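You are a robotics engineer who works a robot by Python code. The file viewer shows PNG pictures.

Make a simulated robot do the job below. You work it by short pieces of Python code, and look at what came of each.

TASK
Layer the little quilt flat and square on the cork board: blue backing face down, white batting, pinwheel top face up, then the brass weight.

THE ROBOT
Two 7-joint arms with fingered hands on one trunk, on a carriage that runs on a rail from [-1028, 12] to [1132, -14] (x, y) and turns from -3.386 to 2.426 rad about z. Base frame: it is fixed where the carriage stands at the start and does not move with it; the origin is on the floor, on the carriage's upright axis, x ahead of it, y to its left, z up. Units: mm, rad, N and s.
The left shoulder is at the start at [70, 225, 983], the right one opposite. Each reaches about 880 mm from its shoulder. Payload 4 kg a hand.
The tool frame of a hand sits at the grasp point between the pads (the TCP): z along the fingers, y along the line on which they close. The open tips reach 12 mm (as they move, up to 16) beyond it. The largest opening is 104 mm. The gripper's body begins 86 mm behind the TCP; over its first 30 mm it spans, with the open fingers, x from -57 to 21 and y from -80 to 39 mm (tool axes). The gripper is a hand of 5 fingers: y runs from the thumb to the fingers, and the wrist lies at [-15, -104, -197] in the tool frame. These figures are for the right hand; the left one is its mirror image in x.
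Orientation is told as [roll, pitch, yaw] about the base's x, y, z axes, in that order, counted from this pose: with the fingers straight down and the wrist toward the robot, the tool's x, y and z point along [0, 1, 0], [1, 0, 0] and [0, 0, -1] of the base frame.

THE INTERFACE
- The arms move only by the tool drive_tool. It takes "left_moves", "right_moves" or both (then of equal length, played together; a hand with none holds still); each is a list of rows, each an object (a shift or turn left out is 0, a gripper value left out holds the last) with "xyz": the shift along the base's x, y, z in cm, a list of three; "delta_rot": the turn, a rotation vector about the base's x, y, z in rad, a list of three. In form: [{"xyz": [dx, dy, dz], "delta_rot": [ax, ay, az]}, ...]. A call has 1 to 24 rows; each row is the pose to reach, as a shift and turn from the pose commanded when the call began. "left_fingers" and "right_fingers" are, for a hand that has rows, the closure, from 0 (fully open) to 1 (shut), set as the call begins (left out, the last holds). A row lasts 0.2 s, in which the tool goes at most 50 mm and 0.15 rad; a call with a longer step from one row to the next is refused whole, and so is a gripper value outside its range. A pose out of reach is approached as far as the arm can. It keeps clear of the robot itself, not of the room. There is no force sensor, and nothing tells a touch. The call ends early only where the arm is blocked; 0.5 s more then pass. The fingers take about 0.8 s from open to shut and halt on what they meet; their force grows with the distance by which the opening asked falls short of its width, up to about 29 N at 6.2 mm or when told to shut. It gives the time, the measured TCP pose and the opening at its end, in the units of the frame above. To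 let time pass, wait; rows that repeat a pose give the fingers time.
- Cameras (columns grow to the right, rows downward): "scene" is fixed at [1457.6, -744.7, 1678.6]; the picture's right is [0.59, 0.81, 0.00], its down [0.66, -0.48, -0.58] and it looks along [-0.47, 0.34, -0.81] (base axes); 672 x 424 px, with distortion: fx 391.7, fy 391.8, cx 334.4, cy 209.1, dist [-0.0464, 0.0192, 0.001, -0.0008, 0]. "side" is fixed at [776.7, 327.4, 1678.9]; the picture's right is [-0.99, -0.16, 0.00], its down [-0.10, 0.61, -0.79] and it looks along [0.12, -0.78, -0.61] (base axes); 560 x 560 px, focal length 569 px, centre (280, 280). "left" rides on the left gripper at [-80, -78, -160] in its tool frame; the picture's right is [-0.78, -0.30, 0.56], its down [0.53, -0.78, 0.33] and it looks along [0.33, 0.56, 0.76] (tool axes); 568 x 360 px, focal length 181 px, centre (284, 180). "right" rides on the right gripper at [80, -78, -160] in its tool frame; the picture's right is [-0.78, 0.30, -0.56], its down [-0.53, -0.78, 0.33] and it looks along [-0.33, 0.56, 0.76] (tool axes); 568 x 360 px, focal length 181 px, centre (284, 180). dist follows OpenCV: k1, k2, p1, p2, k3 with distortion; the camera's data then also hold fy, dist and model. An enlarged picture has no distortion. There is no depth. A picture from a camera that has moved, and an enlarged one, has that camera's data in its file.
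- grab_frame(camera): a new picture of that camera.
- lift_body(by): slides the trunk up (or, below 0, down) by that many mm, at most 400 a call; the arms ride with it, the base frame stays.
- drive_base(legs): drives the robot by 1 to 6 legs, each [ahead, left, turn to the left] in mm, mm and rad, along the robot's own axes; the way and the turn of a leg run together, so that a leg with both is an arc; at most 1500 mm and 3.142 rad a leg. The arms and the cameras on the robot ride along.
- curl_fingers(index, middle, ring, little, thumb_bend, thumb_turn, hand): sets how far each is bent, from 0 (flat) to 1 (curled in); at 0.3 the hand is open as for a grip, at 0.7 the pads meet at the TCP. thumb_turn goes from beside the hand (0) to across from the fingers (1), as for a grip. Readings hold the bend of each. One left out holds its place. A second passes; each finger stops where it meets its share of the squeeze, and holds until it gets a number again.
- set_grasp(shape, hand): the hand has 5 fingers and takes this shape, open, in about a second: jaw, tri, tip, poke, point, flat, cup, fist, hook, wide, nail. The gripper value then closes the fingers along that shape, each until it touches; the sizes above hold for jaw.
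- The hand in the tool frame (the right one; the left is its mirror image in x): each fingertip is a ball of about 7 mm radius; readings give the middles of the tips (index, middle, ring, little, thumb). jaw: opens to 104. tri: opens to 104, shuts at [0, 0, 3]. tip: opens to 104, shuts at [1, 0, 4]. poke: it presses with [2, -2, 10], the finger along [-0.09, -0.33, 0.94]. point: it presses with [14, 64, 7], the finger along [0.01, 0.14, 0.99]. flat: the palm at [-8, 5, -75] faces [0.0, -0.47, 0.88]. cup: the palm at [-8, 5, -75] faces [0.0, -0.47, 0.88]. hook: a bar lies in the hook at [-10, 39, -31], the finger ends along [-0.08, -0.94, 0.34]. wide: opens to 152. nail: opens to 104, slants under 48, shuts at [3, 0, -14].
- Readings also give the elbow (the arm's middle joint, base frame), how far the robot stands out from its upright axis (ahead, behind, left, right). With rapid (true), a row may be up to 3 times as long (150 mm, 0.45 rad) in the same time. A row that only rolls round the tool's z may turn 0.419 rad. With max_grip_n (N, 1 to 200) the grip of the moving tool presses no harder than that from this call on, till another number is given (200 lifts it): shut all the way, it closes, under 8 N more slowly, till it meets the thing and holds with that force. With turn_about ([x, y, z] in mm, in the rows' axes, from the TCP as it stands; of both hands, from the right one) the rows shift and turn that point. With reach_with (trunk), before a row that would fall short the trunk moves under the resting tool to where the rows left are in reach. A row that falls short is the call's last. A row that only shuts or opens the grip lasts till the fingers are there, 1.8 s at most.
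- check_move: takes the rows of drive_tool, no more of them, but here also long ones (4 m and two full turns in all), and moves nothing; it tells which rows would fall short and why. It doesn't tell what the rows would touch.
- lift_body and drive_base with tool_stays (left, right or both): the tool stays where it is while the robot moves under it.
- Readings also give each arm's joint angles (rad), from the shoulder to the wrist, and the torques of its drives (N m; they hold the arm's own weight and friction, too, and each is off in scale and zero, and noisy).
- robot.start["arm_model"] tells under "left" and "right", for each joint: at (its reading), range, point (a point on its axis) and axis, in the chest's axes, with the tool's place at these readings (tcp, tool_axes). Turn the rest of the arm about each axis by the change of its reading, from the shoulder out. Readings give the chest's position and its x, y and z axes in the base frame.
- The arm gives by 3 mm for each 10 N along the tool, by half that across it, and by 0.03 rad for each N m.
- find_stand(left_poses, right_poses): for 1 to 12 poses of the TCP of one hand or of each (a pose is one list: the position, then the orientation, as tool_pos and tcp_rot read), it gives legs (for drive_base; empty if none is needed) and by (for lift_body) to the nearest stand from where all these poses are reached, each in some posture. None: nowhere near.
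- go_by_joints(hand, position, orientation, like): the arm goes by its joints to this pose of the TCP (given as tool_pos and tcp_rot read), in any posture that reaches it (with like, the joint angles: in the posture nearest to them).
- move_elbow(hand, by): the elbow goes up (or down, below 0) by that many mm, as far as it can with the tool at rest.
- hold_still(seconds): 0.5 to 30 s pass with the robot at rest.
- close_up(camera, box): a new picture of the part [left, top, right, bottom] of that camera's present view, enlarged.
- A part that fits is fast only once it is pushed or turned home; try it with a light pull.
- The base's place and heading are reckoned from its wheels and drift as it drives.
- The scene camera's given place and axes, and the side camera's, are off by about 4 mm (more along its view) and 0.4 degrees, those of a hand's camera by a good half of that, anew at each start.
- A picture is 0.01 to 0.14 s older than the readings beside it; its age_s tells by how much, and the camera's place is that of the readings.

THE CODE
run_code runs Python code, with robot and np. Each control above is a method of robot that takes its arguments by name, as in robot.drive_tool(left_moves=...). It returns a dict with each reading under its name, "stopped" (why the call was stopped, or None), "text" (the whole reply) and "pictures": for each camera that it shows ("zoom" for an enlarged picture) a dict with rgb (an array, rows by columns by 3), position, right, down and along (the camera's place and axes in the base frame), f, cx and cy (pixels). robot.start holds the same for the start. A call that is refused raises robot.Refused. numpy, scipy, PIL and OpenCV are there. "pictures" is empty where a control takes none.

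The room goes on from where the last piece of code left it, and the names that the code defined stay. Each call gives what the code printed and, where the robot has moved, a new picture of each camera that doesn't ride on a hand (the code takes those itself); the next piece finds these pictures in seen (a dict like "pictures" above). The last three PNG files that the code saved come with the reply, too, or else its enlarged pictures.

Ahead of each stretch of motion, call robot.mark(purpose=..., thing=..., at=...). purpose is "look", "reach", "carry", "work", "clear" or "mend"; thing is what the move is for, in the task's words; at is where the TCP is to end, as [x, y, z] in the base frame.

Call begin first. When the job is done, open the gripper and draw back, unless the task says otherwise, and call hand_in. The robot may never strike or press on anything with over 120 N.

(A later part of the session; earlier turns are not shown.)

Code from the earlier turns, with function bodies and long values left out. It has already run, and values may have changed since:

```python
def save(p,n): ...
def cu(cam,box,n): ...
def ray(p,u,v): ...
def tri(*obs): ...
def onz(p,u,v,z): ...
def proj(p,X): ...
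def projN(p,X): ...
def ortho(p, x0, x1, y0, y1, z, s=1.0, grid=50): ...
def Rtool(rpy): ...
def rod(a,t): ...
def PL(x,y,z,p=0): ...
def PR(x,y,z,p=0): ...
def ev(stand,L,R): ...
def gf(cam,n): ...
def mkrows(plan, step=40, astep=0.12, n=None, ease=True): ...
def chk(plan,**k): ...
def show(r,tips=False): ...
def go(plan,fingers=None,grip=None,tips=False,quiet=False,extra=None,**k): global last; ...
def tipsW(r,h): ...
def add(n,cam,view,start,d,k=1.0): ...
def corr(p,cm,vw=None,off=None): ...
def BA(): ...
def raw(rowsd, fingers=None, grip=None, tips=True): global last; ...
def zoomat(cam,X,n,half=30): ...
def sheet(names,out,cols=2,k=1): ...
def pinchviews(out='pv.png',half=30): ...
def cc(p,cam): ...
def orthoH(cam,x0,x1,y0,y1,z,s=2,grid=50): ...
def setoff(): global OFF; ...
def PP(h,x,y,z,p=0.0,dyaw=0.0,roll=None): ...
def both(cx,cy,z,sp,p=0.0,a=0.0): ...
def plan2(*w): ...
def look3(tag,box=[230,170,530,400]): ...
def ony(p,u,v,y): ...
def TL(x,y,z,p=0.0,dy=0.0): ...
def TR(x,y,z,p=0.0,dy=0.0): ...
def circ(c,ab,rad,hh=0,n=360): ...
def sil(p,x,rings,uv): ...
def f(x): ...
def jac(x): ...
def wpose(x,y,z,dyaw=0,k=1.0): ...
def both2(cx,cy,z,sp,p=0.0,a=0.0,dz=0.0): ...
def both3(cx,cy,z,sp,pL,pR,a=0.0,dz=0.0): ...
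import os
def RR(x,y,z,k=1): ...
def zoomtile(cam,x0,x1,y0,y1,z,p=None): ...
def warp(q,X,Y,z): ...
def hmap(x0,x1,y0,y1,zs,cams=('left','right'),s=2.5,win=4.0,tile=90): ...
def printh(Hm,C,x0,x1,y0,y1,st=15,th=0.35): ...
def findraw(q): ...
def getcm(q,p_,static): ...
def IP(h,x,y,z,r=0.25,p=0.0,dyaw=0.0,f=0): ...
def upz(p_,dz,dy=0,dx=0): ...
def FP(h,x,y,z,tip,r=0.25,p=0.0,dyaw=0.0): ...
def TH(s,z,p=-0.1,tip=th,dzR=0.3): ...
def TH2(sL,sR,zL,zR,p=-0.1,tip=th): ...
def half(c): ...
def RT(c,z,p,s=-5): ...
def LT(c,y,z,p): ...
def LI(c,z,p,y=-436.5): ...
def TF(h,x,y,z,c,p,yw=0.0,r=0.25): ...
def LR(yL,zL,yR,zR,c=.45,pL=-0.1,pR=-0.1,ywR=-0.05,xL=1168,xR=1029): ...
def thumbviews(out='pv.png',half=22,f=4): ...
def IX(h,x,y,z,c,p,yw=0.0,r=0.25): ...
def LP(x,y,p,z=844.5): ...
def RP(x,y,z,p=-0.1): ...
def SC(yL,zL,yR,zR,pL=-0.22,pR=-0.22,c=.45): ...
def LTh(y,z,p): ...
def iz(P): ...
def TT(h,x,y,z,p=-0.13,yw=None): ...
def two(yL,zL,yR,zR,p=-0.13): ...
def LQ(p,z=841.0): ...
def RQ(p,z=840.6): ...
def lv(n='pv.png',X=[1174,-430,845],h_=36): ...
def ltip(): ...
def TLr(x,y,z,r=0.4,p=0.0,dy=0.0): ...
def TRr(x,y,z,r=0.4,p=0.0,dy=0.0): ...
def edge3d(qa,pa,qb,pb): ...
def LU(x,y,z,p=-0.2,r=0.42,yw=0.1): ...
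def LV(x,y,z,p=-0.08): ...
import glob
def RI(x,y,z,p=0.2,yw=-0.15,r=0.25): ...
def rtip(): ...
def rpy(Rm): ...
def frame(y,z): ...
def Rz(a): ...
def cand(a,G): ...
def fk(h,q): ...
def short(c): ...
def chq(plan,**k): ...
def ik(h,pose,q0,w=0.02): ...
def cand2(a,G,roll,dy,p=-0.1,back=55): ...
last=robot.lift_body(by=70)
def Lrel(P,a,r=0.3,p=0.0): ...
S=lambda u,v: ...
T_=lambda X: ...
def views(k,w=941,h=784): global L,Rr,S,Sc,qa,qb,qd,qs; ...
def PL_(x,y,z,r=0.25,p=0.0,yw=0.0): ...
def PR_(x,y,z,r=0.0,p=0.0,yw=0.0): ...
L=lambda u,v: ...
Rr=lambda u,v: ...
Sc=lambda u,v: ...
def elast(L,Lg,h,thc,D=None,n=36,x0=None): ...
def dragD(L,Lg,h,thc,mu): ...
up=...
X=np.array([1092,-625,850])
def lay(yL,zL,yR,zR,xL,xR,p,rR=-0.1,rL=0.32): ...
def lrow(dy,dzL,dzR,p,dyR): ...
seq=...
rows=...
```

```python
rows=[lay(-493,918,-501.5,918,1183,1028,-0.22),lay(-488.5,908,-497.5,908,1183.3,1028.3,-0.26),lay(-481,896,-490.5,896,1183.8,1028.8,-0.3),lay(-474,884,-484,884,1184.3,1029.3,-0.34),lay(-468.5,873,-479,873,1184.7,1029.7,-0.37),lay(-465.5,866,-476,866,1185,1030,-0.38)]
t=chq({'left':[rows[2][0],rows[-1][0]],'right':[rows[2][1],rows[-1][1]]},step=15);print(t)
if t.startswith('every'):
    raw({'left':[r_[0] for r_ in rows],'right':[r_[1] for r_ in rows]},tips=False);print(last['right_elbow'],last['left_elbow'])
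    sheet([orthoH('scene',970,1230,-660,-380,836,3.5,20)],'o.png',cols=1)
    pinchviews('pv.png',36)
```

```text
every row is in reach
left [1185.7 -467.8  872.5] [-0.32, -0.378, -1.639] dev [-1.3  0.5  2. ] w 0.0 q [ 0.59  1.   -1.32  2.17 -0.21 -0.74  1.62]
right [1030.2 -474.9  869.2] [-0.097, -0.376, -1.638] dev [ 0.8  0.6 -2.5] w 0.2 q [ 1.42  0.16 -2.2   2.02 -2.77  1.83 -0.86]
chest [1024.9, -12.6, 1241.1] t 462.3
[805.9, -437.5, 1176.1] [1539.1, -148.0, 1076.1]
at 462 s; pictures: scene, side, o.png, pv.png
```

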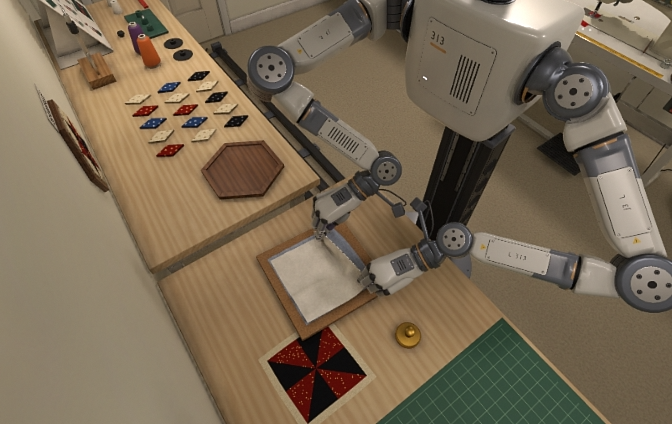

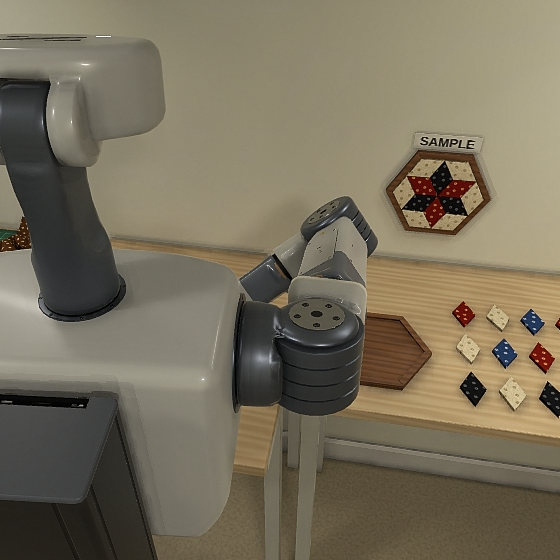

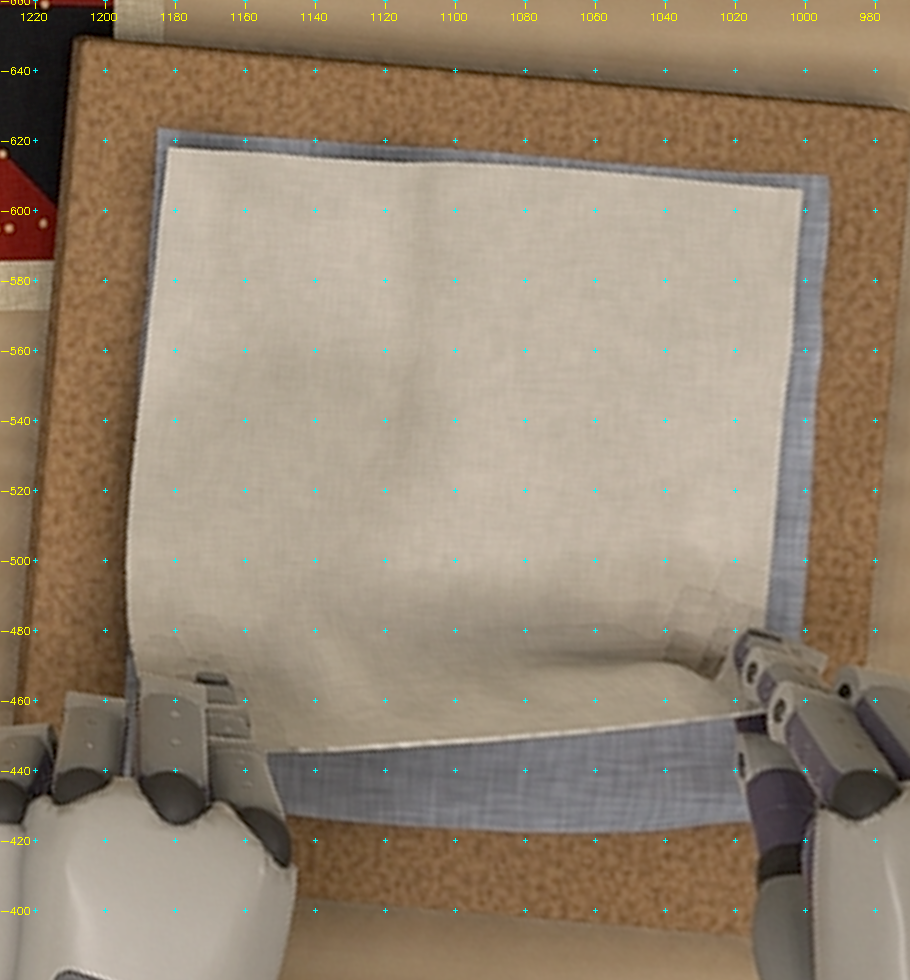

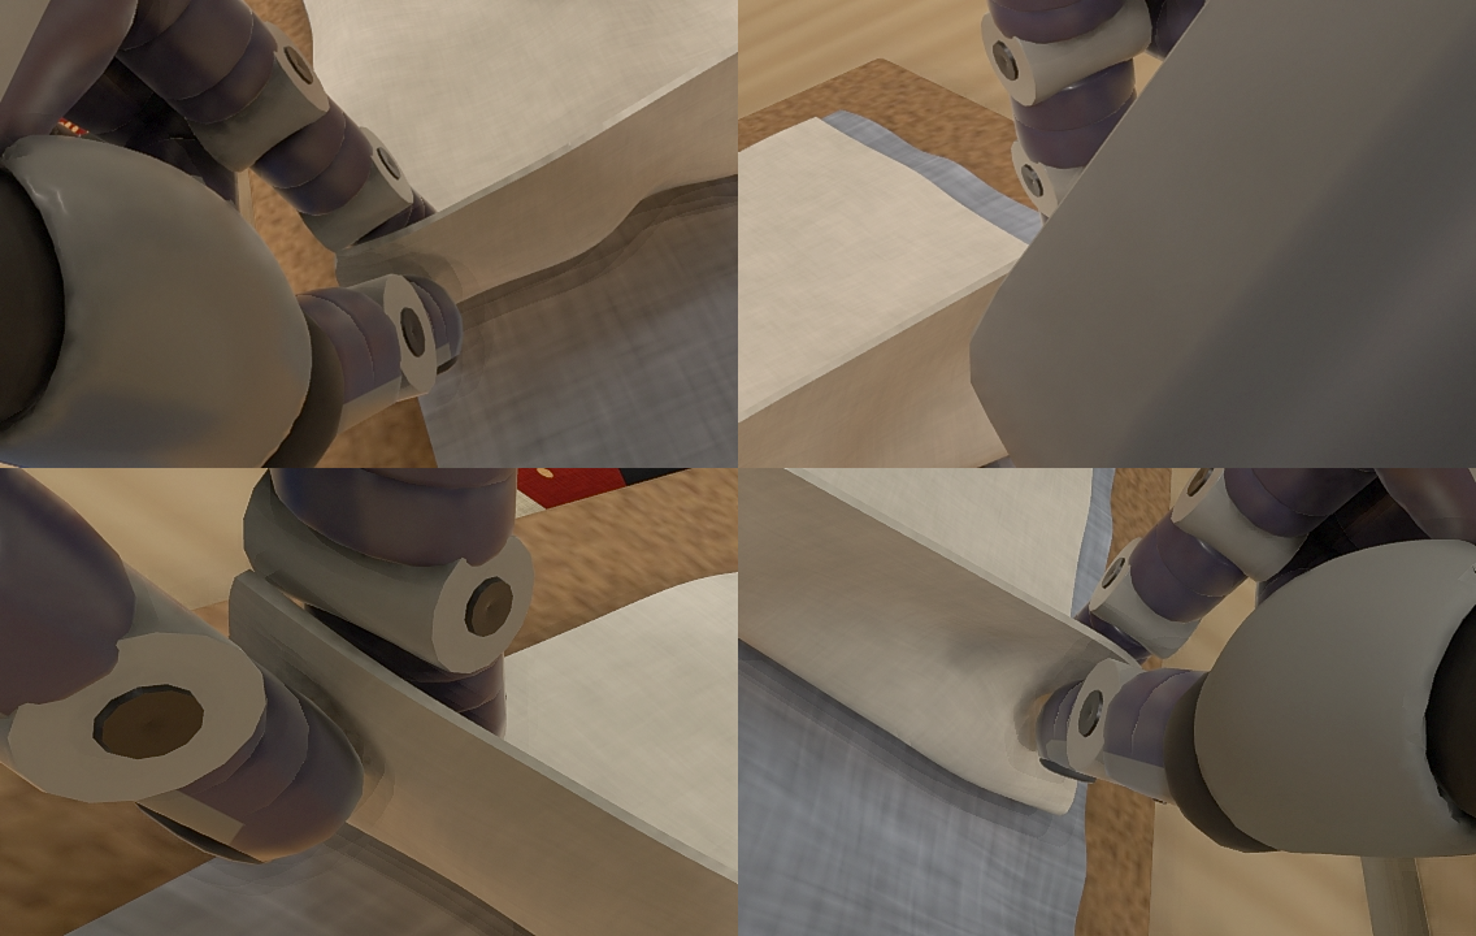

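```python
robot.mark(purpose='clear',thing='white batting',at=[1104,-420,880])
r0=lay(-465.5,866,-476,866,1183.5,1028.5,-0.38)
raw({'left':[r0[0]]*5,'right':[r0[1]]*5},fingers={'left':0.78,'right':0.78},tips=False)
for i in range(3):
    if min(last['left_gripper_width'],last['right_gripper_width'])<12:
        last=robot.hold_still(seconds=0.6);print(last['left_gripper_width'],last['right_gripper_width'])
ltip();rtip()
X=np.array([1105,-460,850])
for cam,hf in(('left',85),('right',85),('scene',50)): 
    z=zoomat(cam,X,'z'+cam,hf); os.remove('z'+cam+'.png')
sheet(['zleft','zright','zscene'],'zz15.png',k=1.4)
```

```text
left [1185.  -467.7  870.4] [-0.32, -0.378, -1.639] dev [-0.5  0.6 -0.1] w 25.8 q [ 0.61  0.99 -1.34  2.17 -0.21 -0.74  1.64]
right [1027.9 -476.9  871.4] [-0.097, -0.376, -1.638] dev [ 0.  -1.4 -0.3] w 26.2 q [ 1.42  0.17 -2.2   2.03 -2.77  1.82 -0.86]
chest [1024.0, -12.8, 1239.6] t 463.7
index [1181.5 -486.4  873.9] thumb [1184.9 -450.   859.8] [-0.9, 18.9, 4.2] [-0.2, -20.3, 3.6] [0.61, 0.93, 0.95, 0.96, 0.6, 1.0]
R index [1026.6 -495.7  875.6] thumb [1028.4 -459.5  861.8] [0.3, 19.1, 3.0] [-0.4, -19.7, 2.6] [0.61, 0.93, 0.95, 0.96, 0.61, 1.0]
at 464 s; pictures: scene, side, zz15.png
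```

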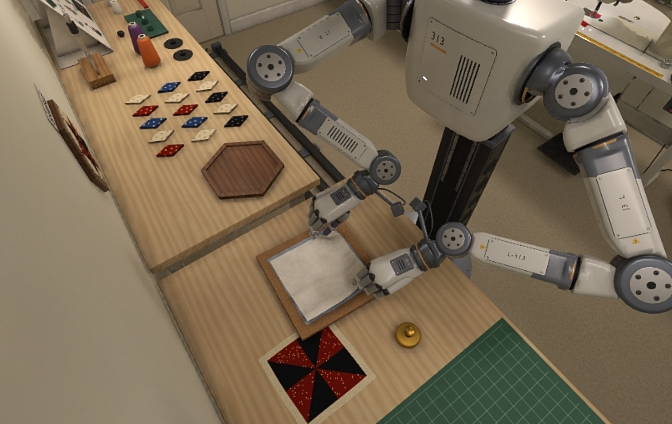

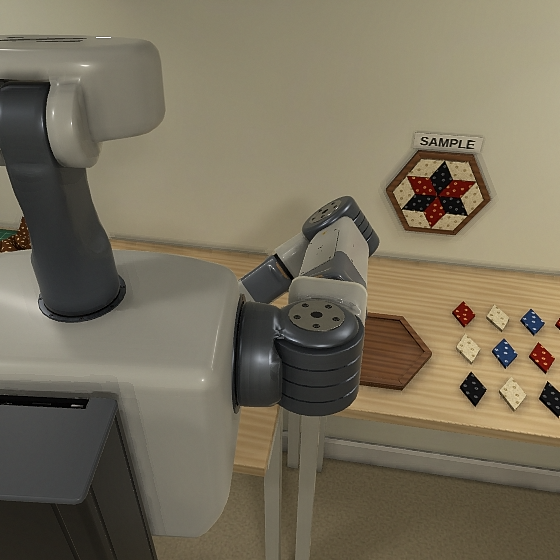

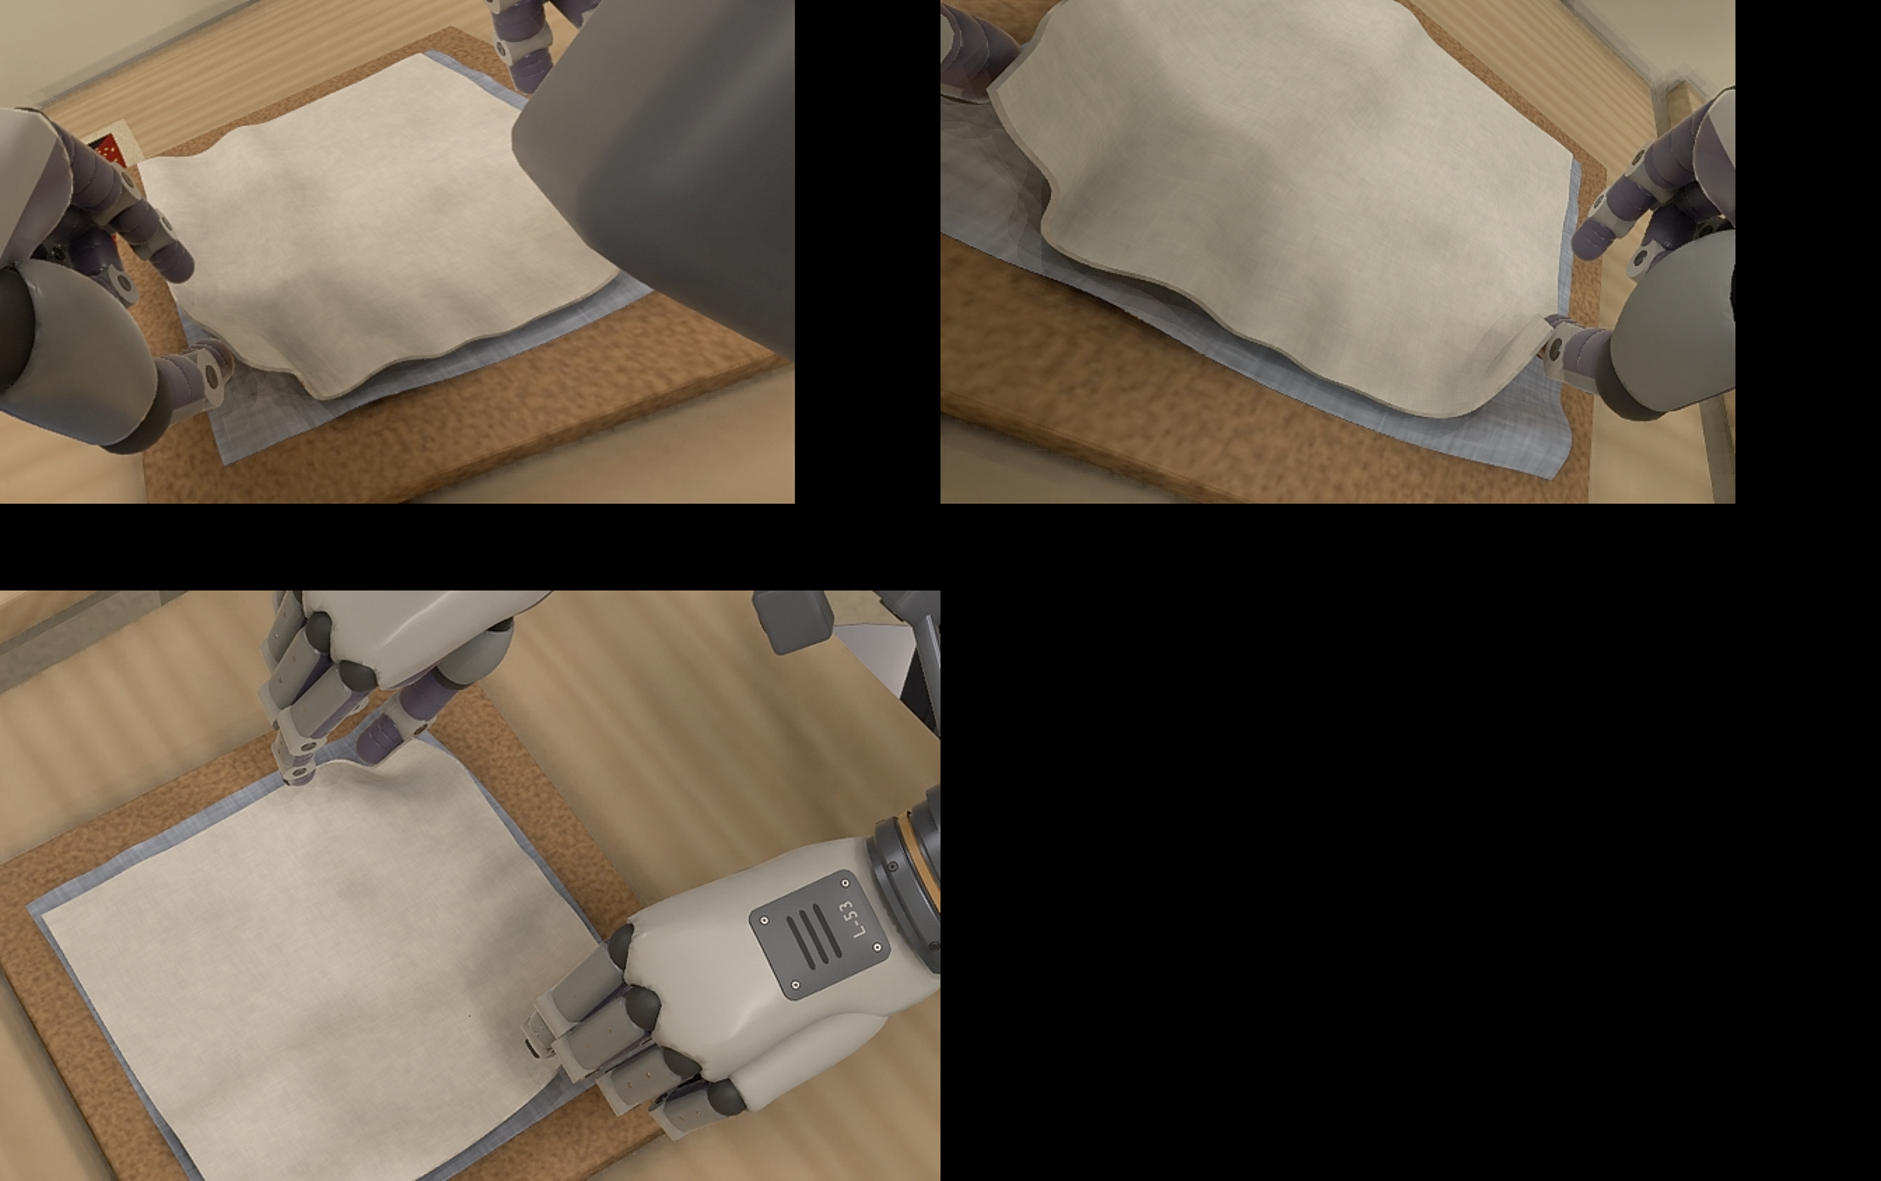

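```python
tiL=[-0.9,18.9,4.2];tiR=[0.3,19.1,3.0]
def LI(x,y,z,p=0.2,yw=0.05,r=0.25): return FP('left',x,y,z,tiL,r,p,yw)
def RI(x,y,z,p=0.2,yw=-0.19,r=0.25): return FP('right',x,y,z,tiR,r,p,yw)
pl={'left':[LI(1184,-465,871,-0.25,0.05,0.32),LI(1187,-447,864,-0.05,0.05,0.3),LI(1188,-440,860,0.12,0.05,0.27)],
    'right':[RI(1023,-470,871,-0.25,-0.19,0.0),RI(1021,-445,864,-0.05,-0.19,0.12),RI(1021,-432,860,0.12,-0.19,0.22)]}
t=chq(pl,step=10,astep=0.08);print(t)
if t.startswith('every'):
    go(pl,step=10,astep=0.08);ltip();rtip();print(last['right_elbow'],last['left_elbow'])
    X=np.array([1105,-460,845])
    for cam,hf in(('left',85),('right',85),('scene',55)): 
        z=zoomat(cam,X,'z'+cam,hf); os.remove('z'+cam+'.png')
    sheet(['zleft','zright','zscene'],'zz16.png',k=1.4)
```

```text
every row is in reach
left [1190.7 -422.5  865.3] [-0.274, 0.123, -1.647] dev [-0.9 -0.3 -0.4] w 25.8 q [ 0.94  0.98 -1.48  2.2   0.62 -0.99  1.32]
right [1021.5 -414.9  866.2] [0.222, 0.119, -1.638] dev [ 0.6 -0.3 -0.4] w 26.1 q [ 1.44  0.51 -2.09  2.23 -2.62  1.31 -0.86]
chest [1025.8, -12.1, 1237.9] t 466.0
index [1187.3 -440.6  859.2] thumb [1191.1 -401.9  864.4] [-0.9, 18.9, 4.2] [-0.2, -20.3, 3.6] [0.61, 0.93, 0.95, 0.96, 0.6, 1.0]
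R index [1021.2 -433.5  861.1] thumb [1023.  -395.1  865.9] [0.3, 19.1, 3.0] [-0.4, -19.7, 2.6] [0.61, 0.93, 0.95, 0.96, 0.61, 1.0]
[688.8, -419.2, 1191.3] [1545.6, -199.1, 1119.0]
at 466 s; pictures: scene, side, zz16.png
```

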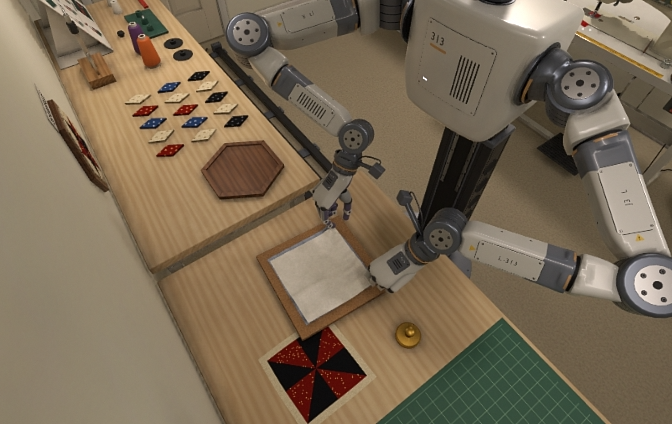

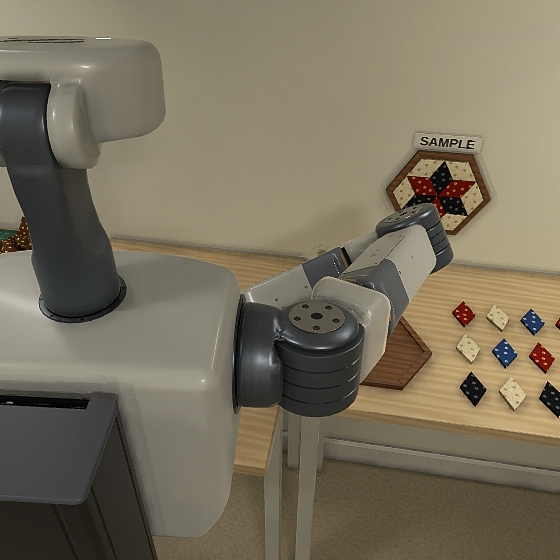

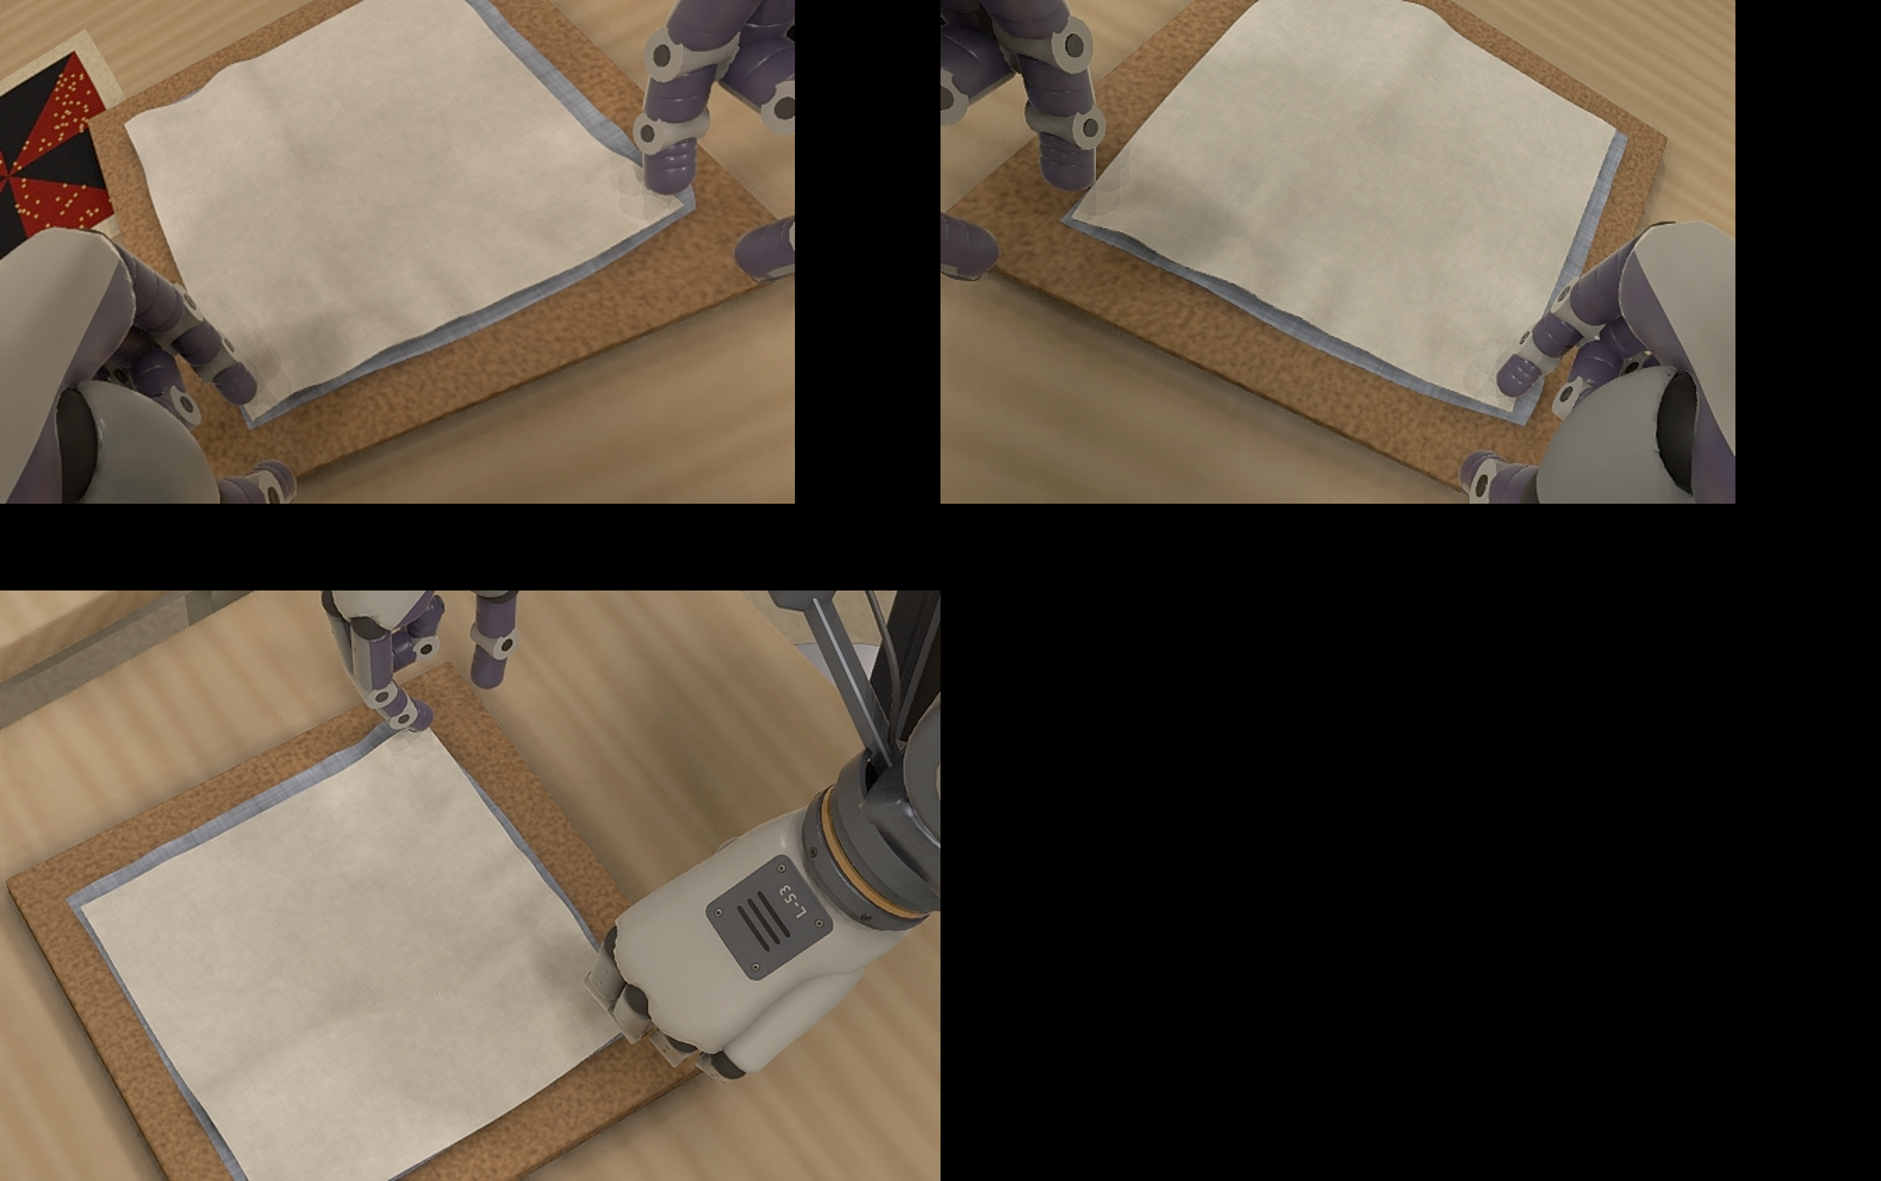

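```python
Hm,CF=hmap(1000,1200,-625,-420,np.arange(826,860,1.0))
printh(Hm,CF,1000,1200,-625,-420,11,0.35)
for f_ in glob.glob('*_zoom.png'): os.remove(f_)
sheet([orthoH(c,970,1230,-655,-395,837,2.6,20) for c in('scene','left','right')],'o.png',cols=3)
```

```text
     1195 1184 1173 1162 1151 1140 1129 1118 1107 1096 1085 1074 1063 1052 1041 1030 1019 1008
-620    .    .    .    .    . -2.0  0.0    .    .    .    .    .    .    .    .    .    .    .
-609    . 12.0    .    .    .    .    .    .    .    .    .    .    .    .    .    .    .    .
-598    . 10.0 14.0 26.0    .    .    .    .    .    .    .    .    .    .    .    .    .    .
-587    .  9.0    . 29.0 29.0    . 12.0    .    .    .    .    .    .    .    .    .    . 14.0
-576    .  9.0    .    .    .    .    .    .    .    .    .    .    .    .    .    . 15.0 15.0
-565 10.0 10.0    .    .    .    .    . 26.0    .    .    .    .    .    . 23.0    . 16.0 15.0
-554 10.0 11.0    .    .    .    .    .    .    .    . 10.0    .    .    .    .    . 15.0 15.0
-543 10.0 10.0    .    .    .    .    .    .    .    .    .    .    . 11.0    .    . 14.0 13.0
-532  9.0  9.0    .    .    . 12.0 14.0    .    .    .    .    .    .    .    .    . 13.0 13.0
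-521  8.0  9.0    .    .    .    .    .    .    .    .    .    .    .    .    .    . 13.0 13.0
-510  8.0  8.0    .    .    .    . 15.0    .    .    .    .    . 11.0 11.0    .    . 13.0 12.0
-499  8.0  9.0  9.0  9.0    .    . 13.0 11.0 10.0 10.0 10.0 10.0 11.0 11.0    .    . 13.0 12.0
-488    . 10.0    . 22.0    .    . 14.0    . 10.0 10.0 10.0 10.0    . 10.0 11.0    . 13.0 13.0
-477 14.0 15.0 11.0 10.0 10.0 13.0 14.0 10.0    . 10.0    . 10.0 11.0 11.0 12.0 12.0 13.0    .
-466 16.0 18.0 11.0 10.0 -2.0 14.0 11.0 10.0 10.0 11.0 11.0 11.0 11.0 11.0 11.0 13.0 15.0    .
-455 25.0 23.0 10.0 22.0  9.0 12.0 12.0 10.0 11.0 11.0 12.0 12.0 11.0 11.0 11.0 12.0 17.0    .
-444    . 25.0  9.0  9.0 -4.0 -4.0 14.0 11.0 13.0 12.0 12.0 13.0 13.0 12.0 13.0 29.0    .    .
-433  6.0  0.0  4.0 19.0 -3.0  1.0 14.0 13.0 -4.0 12.0 -2.0 13.0 13.0 -4.0 -4.0 -4.0 -4.0    .
-422  4.0  4.0  4.0  5.0  5.0  5.0 24.0 28.0  7.0  7.0  5.0 -2.0  0.0 -2.0  2.0  2.0  4.0 11.0
at 466 s; pictures: none, as the robot has not moved
```

View /workdir/runs/start0/o.png

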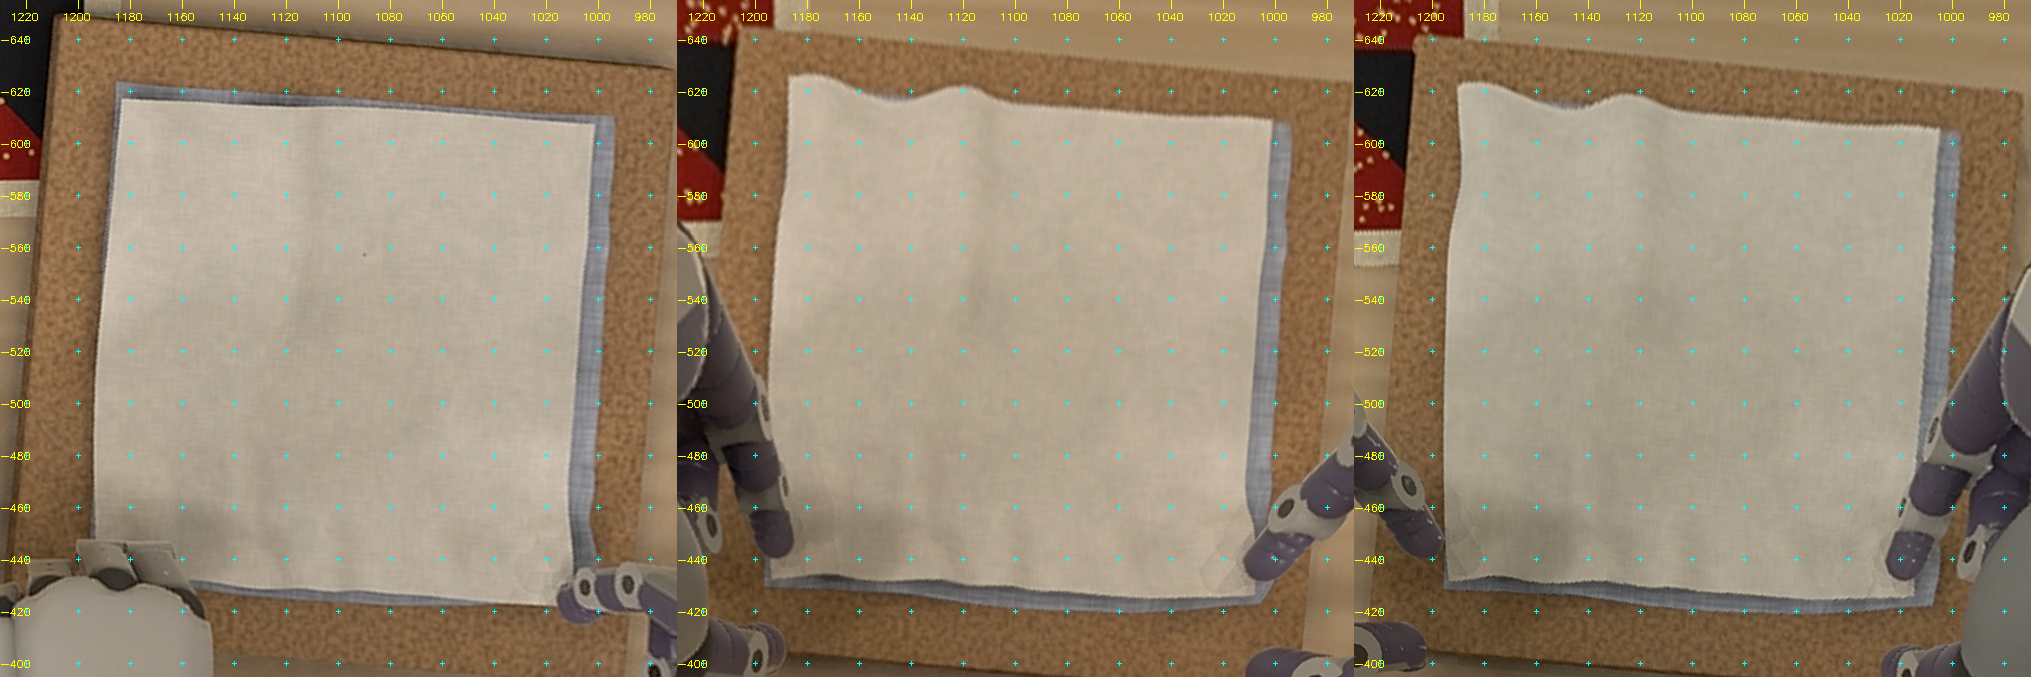

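```python
sheet([orthoH(c,1160,1400,-770,-530,822,3.6,20) for c in('scene','left')],'o.png',cols=2)
```

```text
at 466 s; pictures: o.png
```

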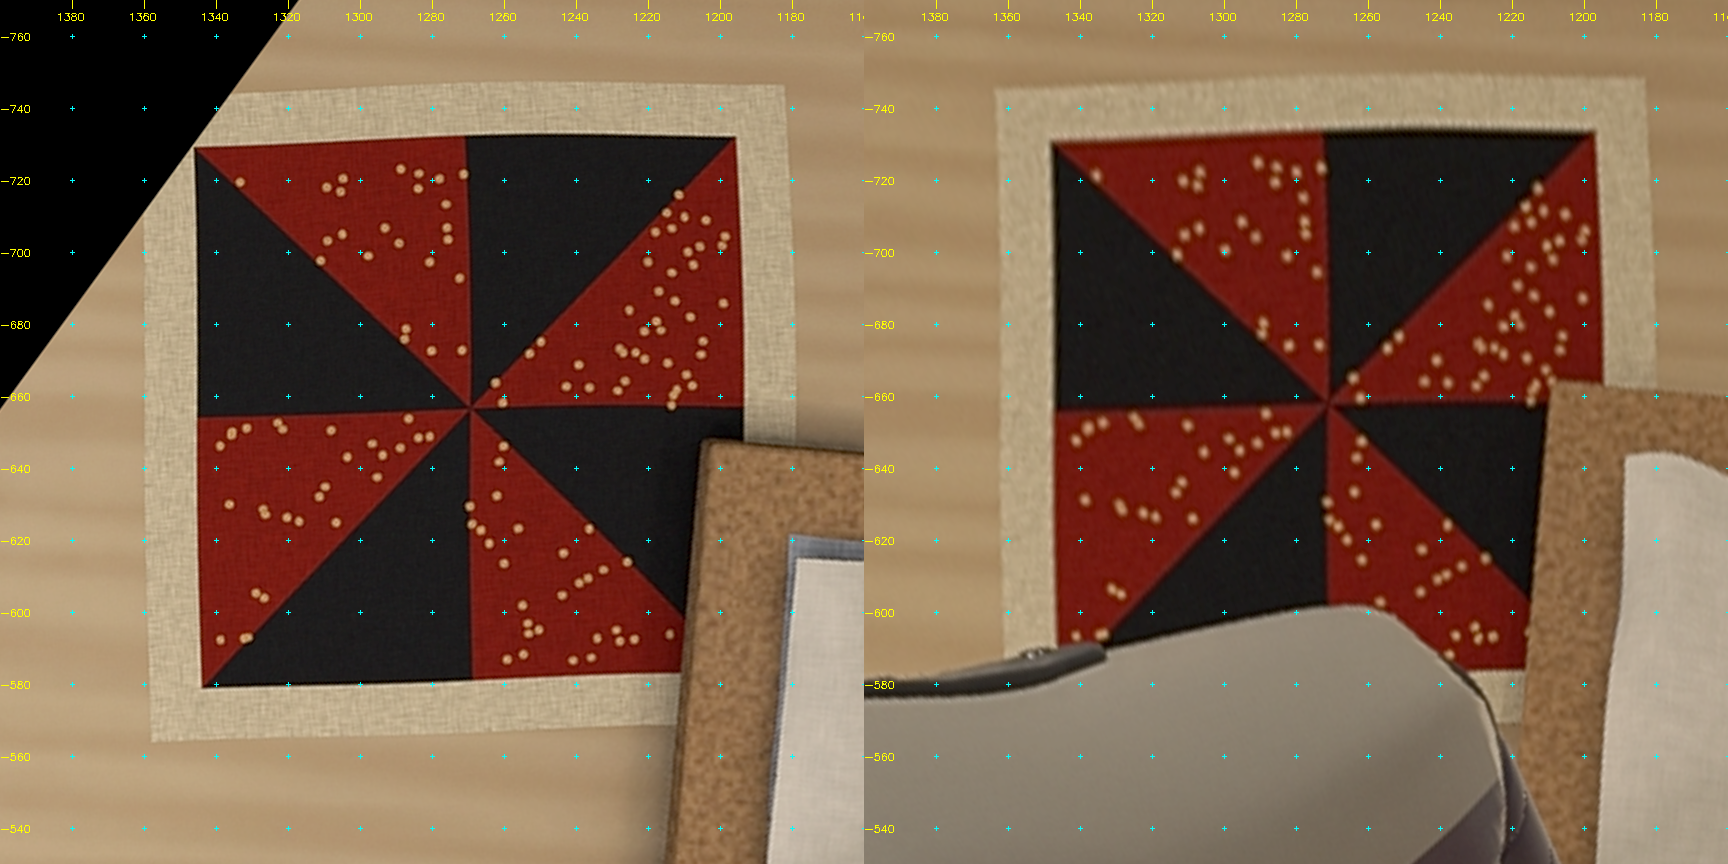

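View /workdir/runs/start0/o.png

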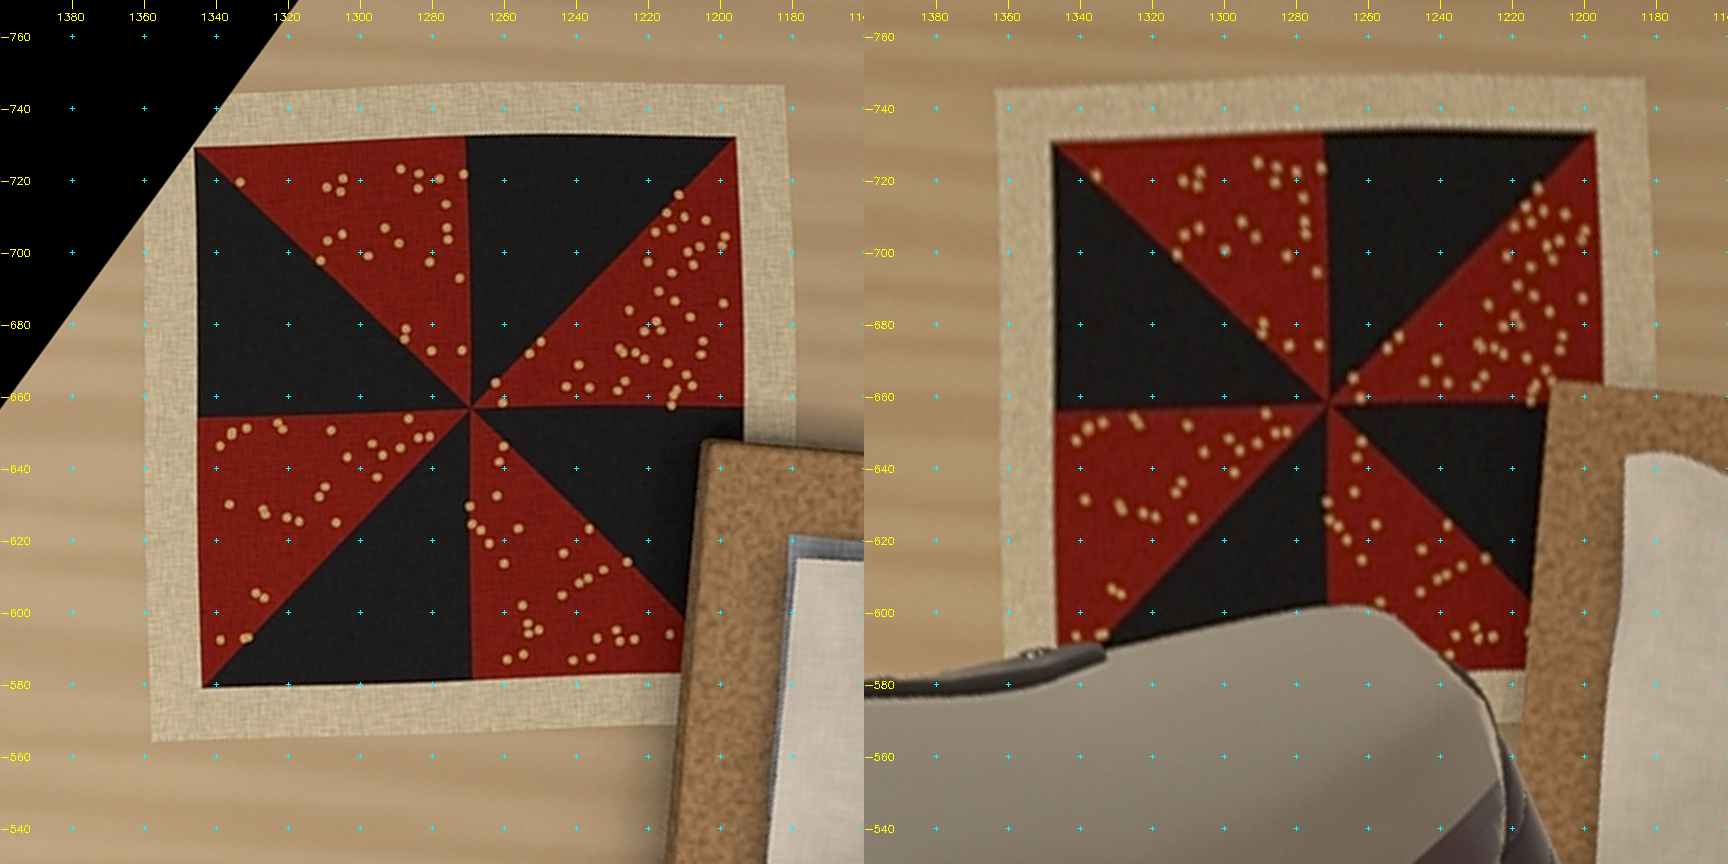

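```python
ttL=[0.8,-29.5,2.5]
def LT(x,y,z,p=-0.09,yw=0.14,r=0.25): return FP('left',x,y,z,ttL,r,p,yw)
pl={'left':[LT(1205,-410,900,0.08,0.07,0.27),LT(1280,-500,915,0.0,0.1),LT(1340,-566,875,-0.08),LT(1346,-573.5,842)],
    'right':[TRr(1020,-425,900,0.25,0.1,-0.15),TRr(1018,-455,945,0.35,0.05,-0.1),TRr(1018,-490,985,0.45,0.0,-0.05),TRr(1020,-510,1000,0.5,0.0,0.0)]}
t=chq(pl,step=30);print(t)
robot.mark(purpose='reach',thing='pinwheel top',at=LT(1346,-594,829)[:3])
if t.startswith('every'):
    go(pl,step=30,fingers={'left':0.6,'right':0.6});ltip();print(last['left_elbow'])
    sheet([orthoH(c,1290,1400,-650,-540,822,6,10) for c in('scene','left')],'o.png',cols=2)
```

```text
every row is in reach
left [1345.3 -601.9  846. ] [-0.252, -0.087, -1.552] dev [-1.4  1.  -1. ] w 42.0 q [ 1.    0.97 -1.41  1.56  0.9  -0.53  0.85]
right [1019.5 -508.3 1000.3] [0.496, -0.004, -1.448] dev [-0.5  1.7  0.3] w 42.3 q [ 1.71  0.81 -1.99  2.2  -2.46  0.81 -1.19]
chest [1025.9, -12.0, 1238.3] t 469.8
index [1344.8 -630.2  844.7] thumb [1344.6 -573.8  840.7] [-0.1, 28.1, 3.9] [0.5, -28.5, 2.8] [0.54, 0.93, 0.95, 0.96, 0.54, 1.0]
[1540.0, -210.6, 1130.5]
at 470 s; pictures: scene, side, o.png
```

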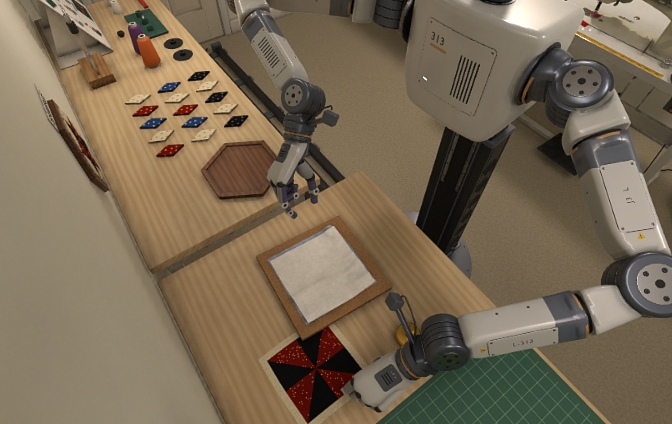

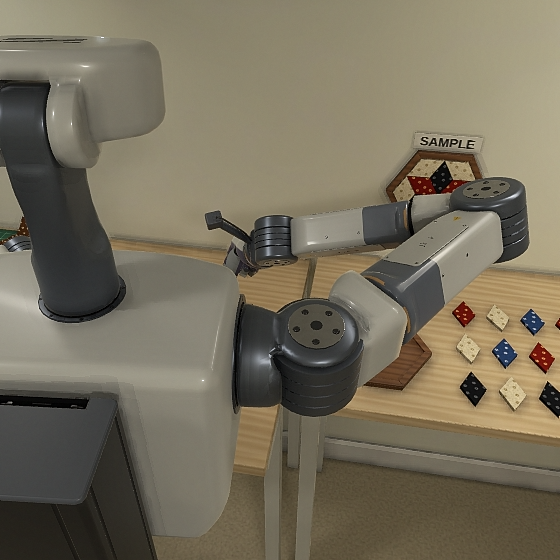

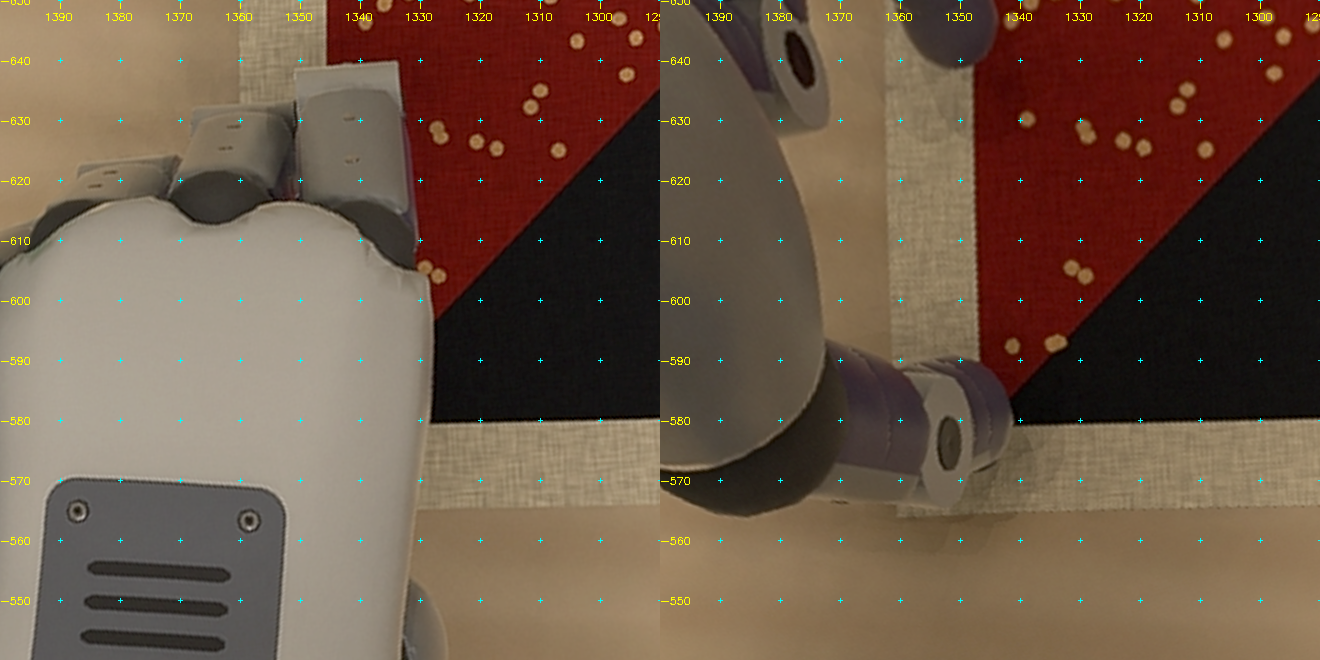

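```python
ttL=[0.5,-28.5,2.8]
rows=[LT(1347,-573,835),LT(1347,-573,831),LT(1347,-573,829.3)]+[LT(1347,-573-s,829.3) for s in(3,8,13,18,21)]
raw({'left':rows},tips=False);ltip()
X=np.array([1345,-615,835])
for cam,hf in(('left',42),('right',20)): 
    z=zoomat(cam,X,'z'+cam,hf); os.remove('z'+cam+'.png')
sheet(['zleft','zright'],'zz17.png',k=1.5)
```

```text
left [1348.8 -623.1  834. ] [-0.252, -0.084, -1.552] dev [ 0.7 -0.7 -0.4] w 42.5 q [ 1.01  0.91 -1.43  1.45  0.97 -0.5   0.77]
right [1019.4 -508.3 1000.2] [0.496, -0.004, -1.448] dev [-0.6  1.7  0.2] w 42.3 q [ 1.71  0.81 -1.99  2.2  -2.46  0.81 -1.19]
chest [1025.9, -11.9, 1238.3] t 471.8
index [1348.3 -651.4  832.6] thumb [1348.1 -594.9  828.8] [-0.1, 28.1, 3.9] [0.5, -28.5, 2.8] [0.54, 0.93, 0.95, 0.96, 0.54, 1.0]
at 472 s; pictures: scene, side, zz17.png
```

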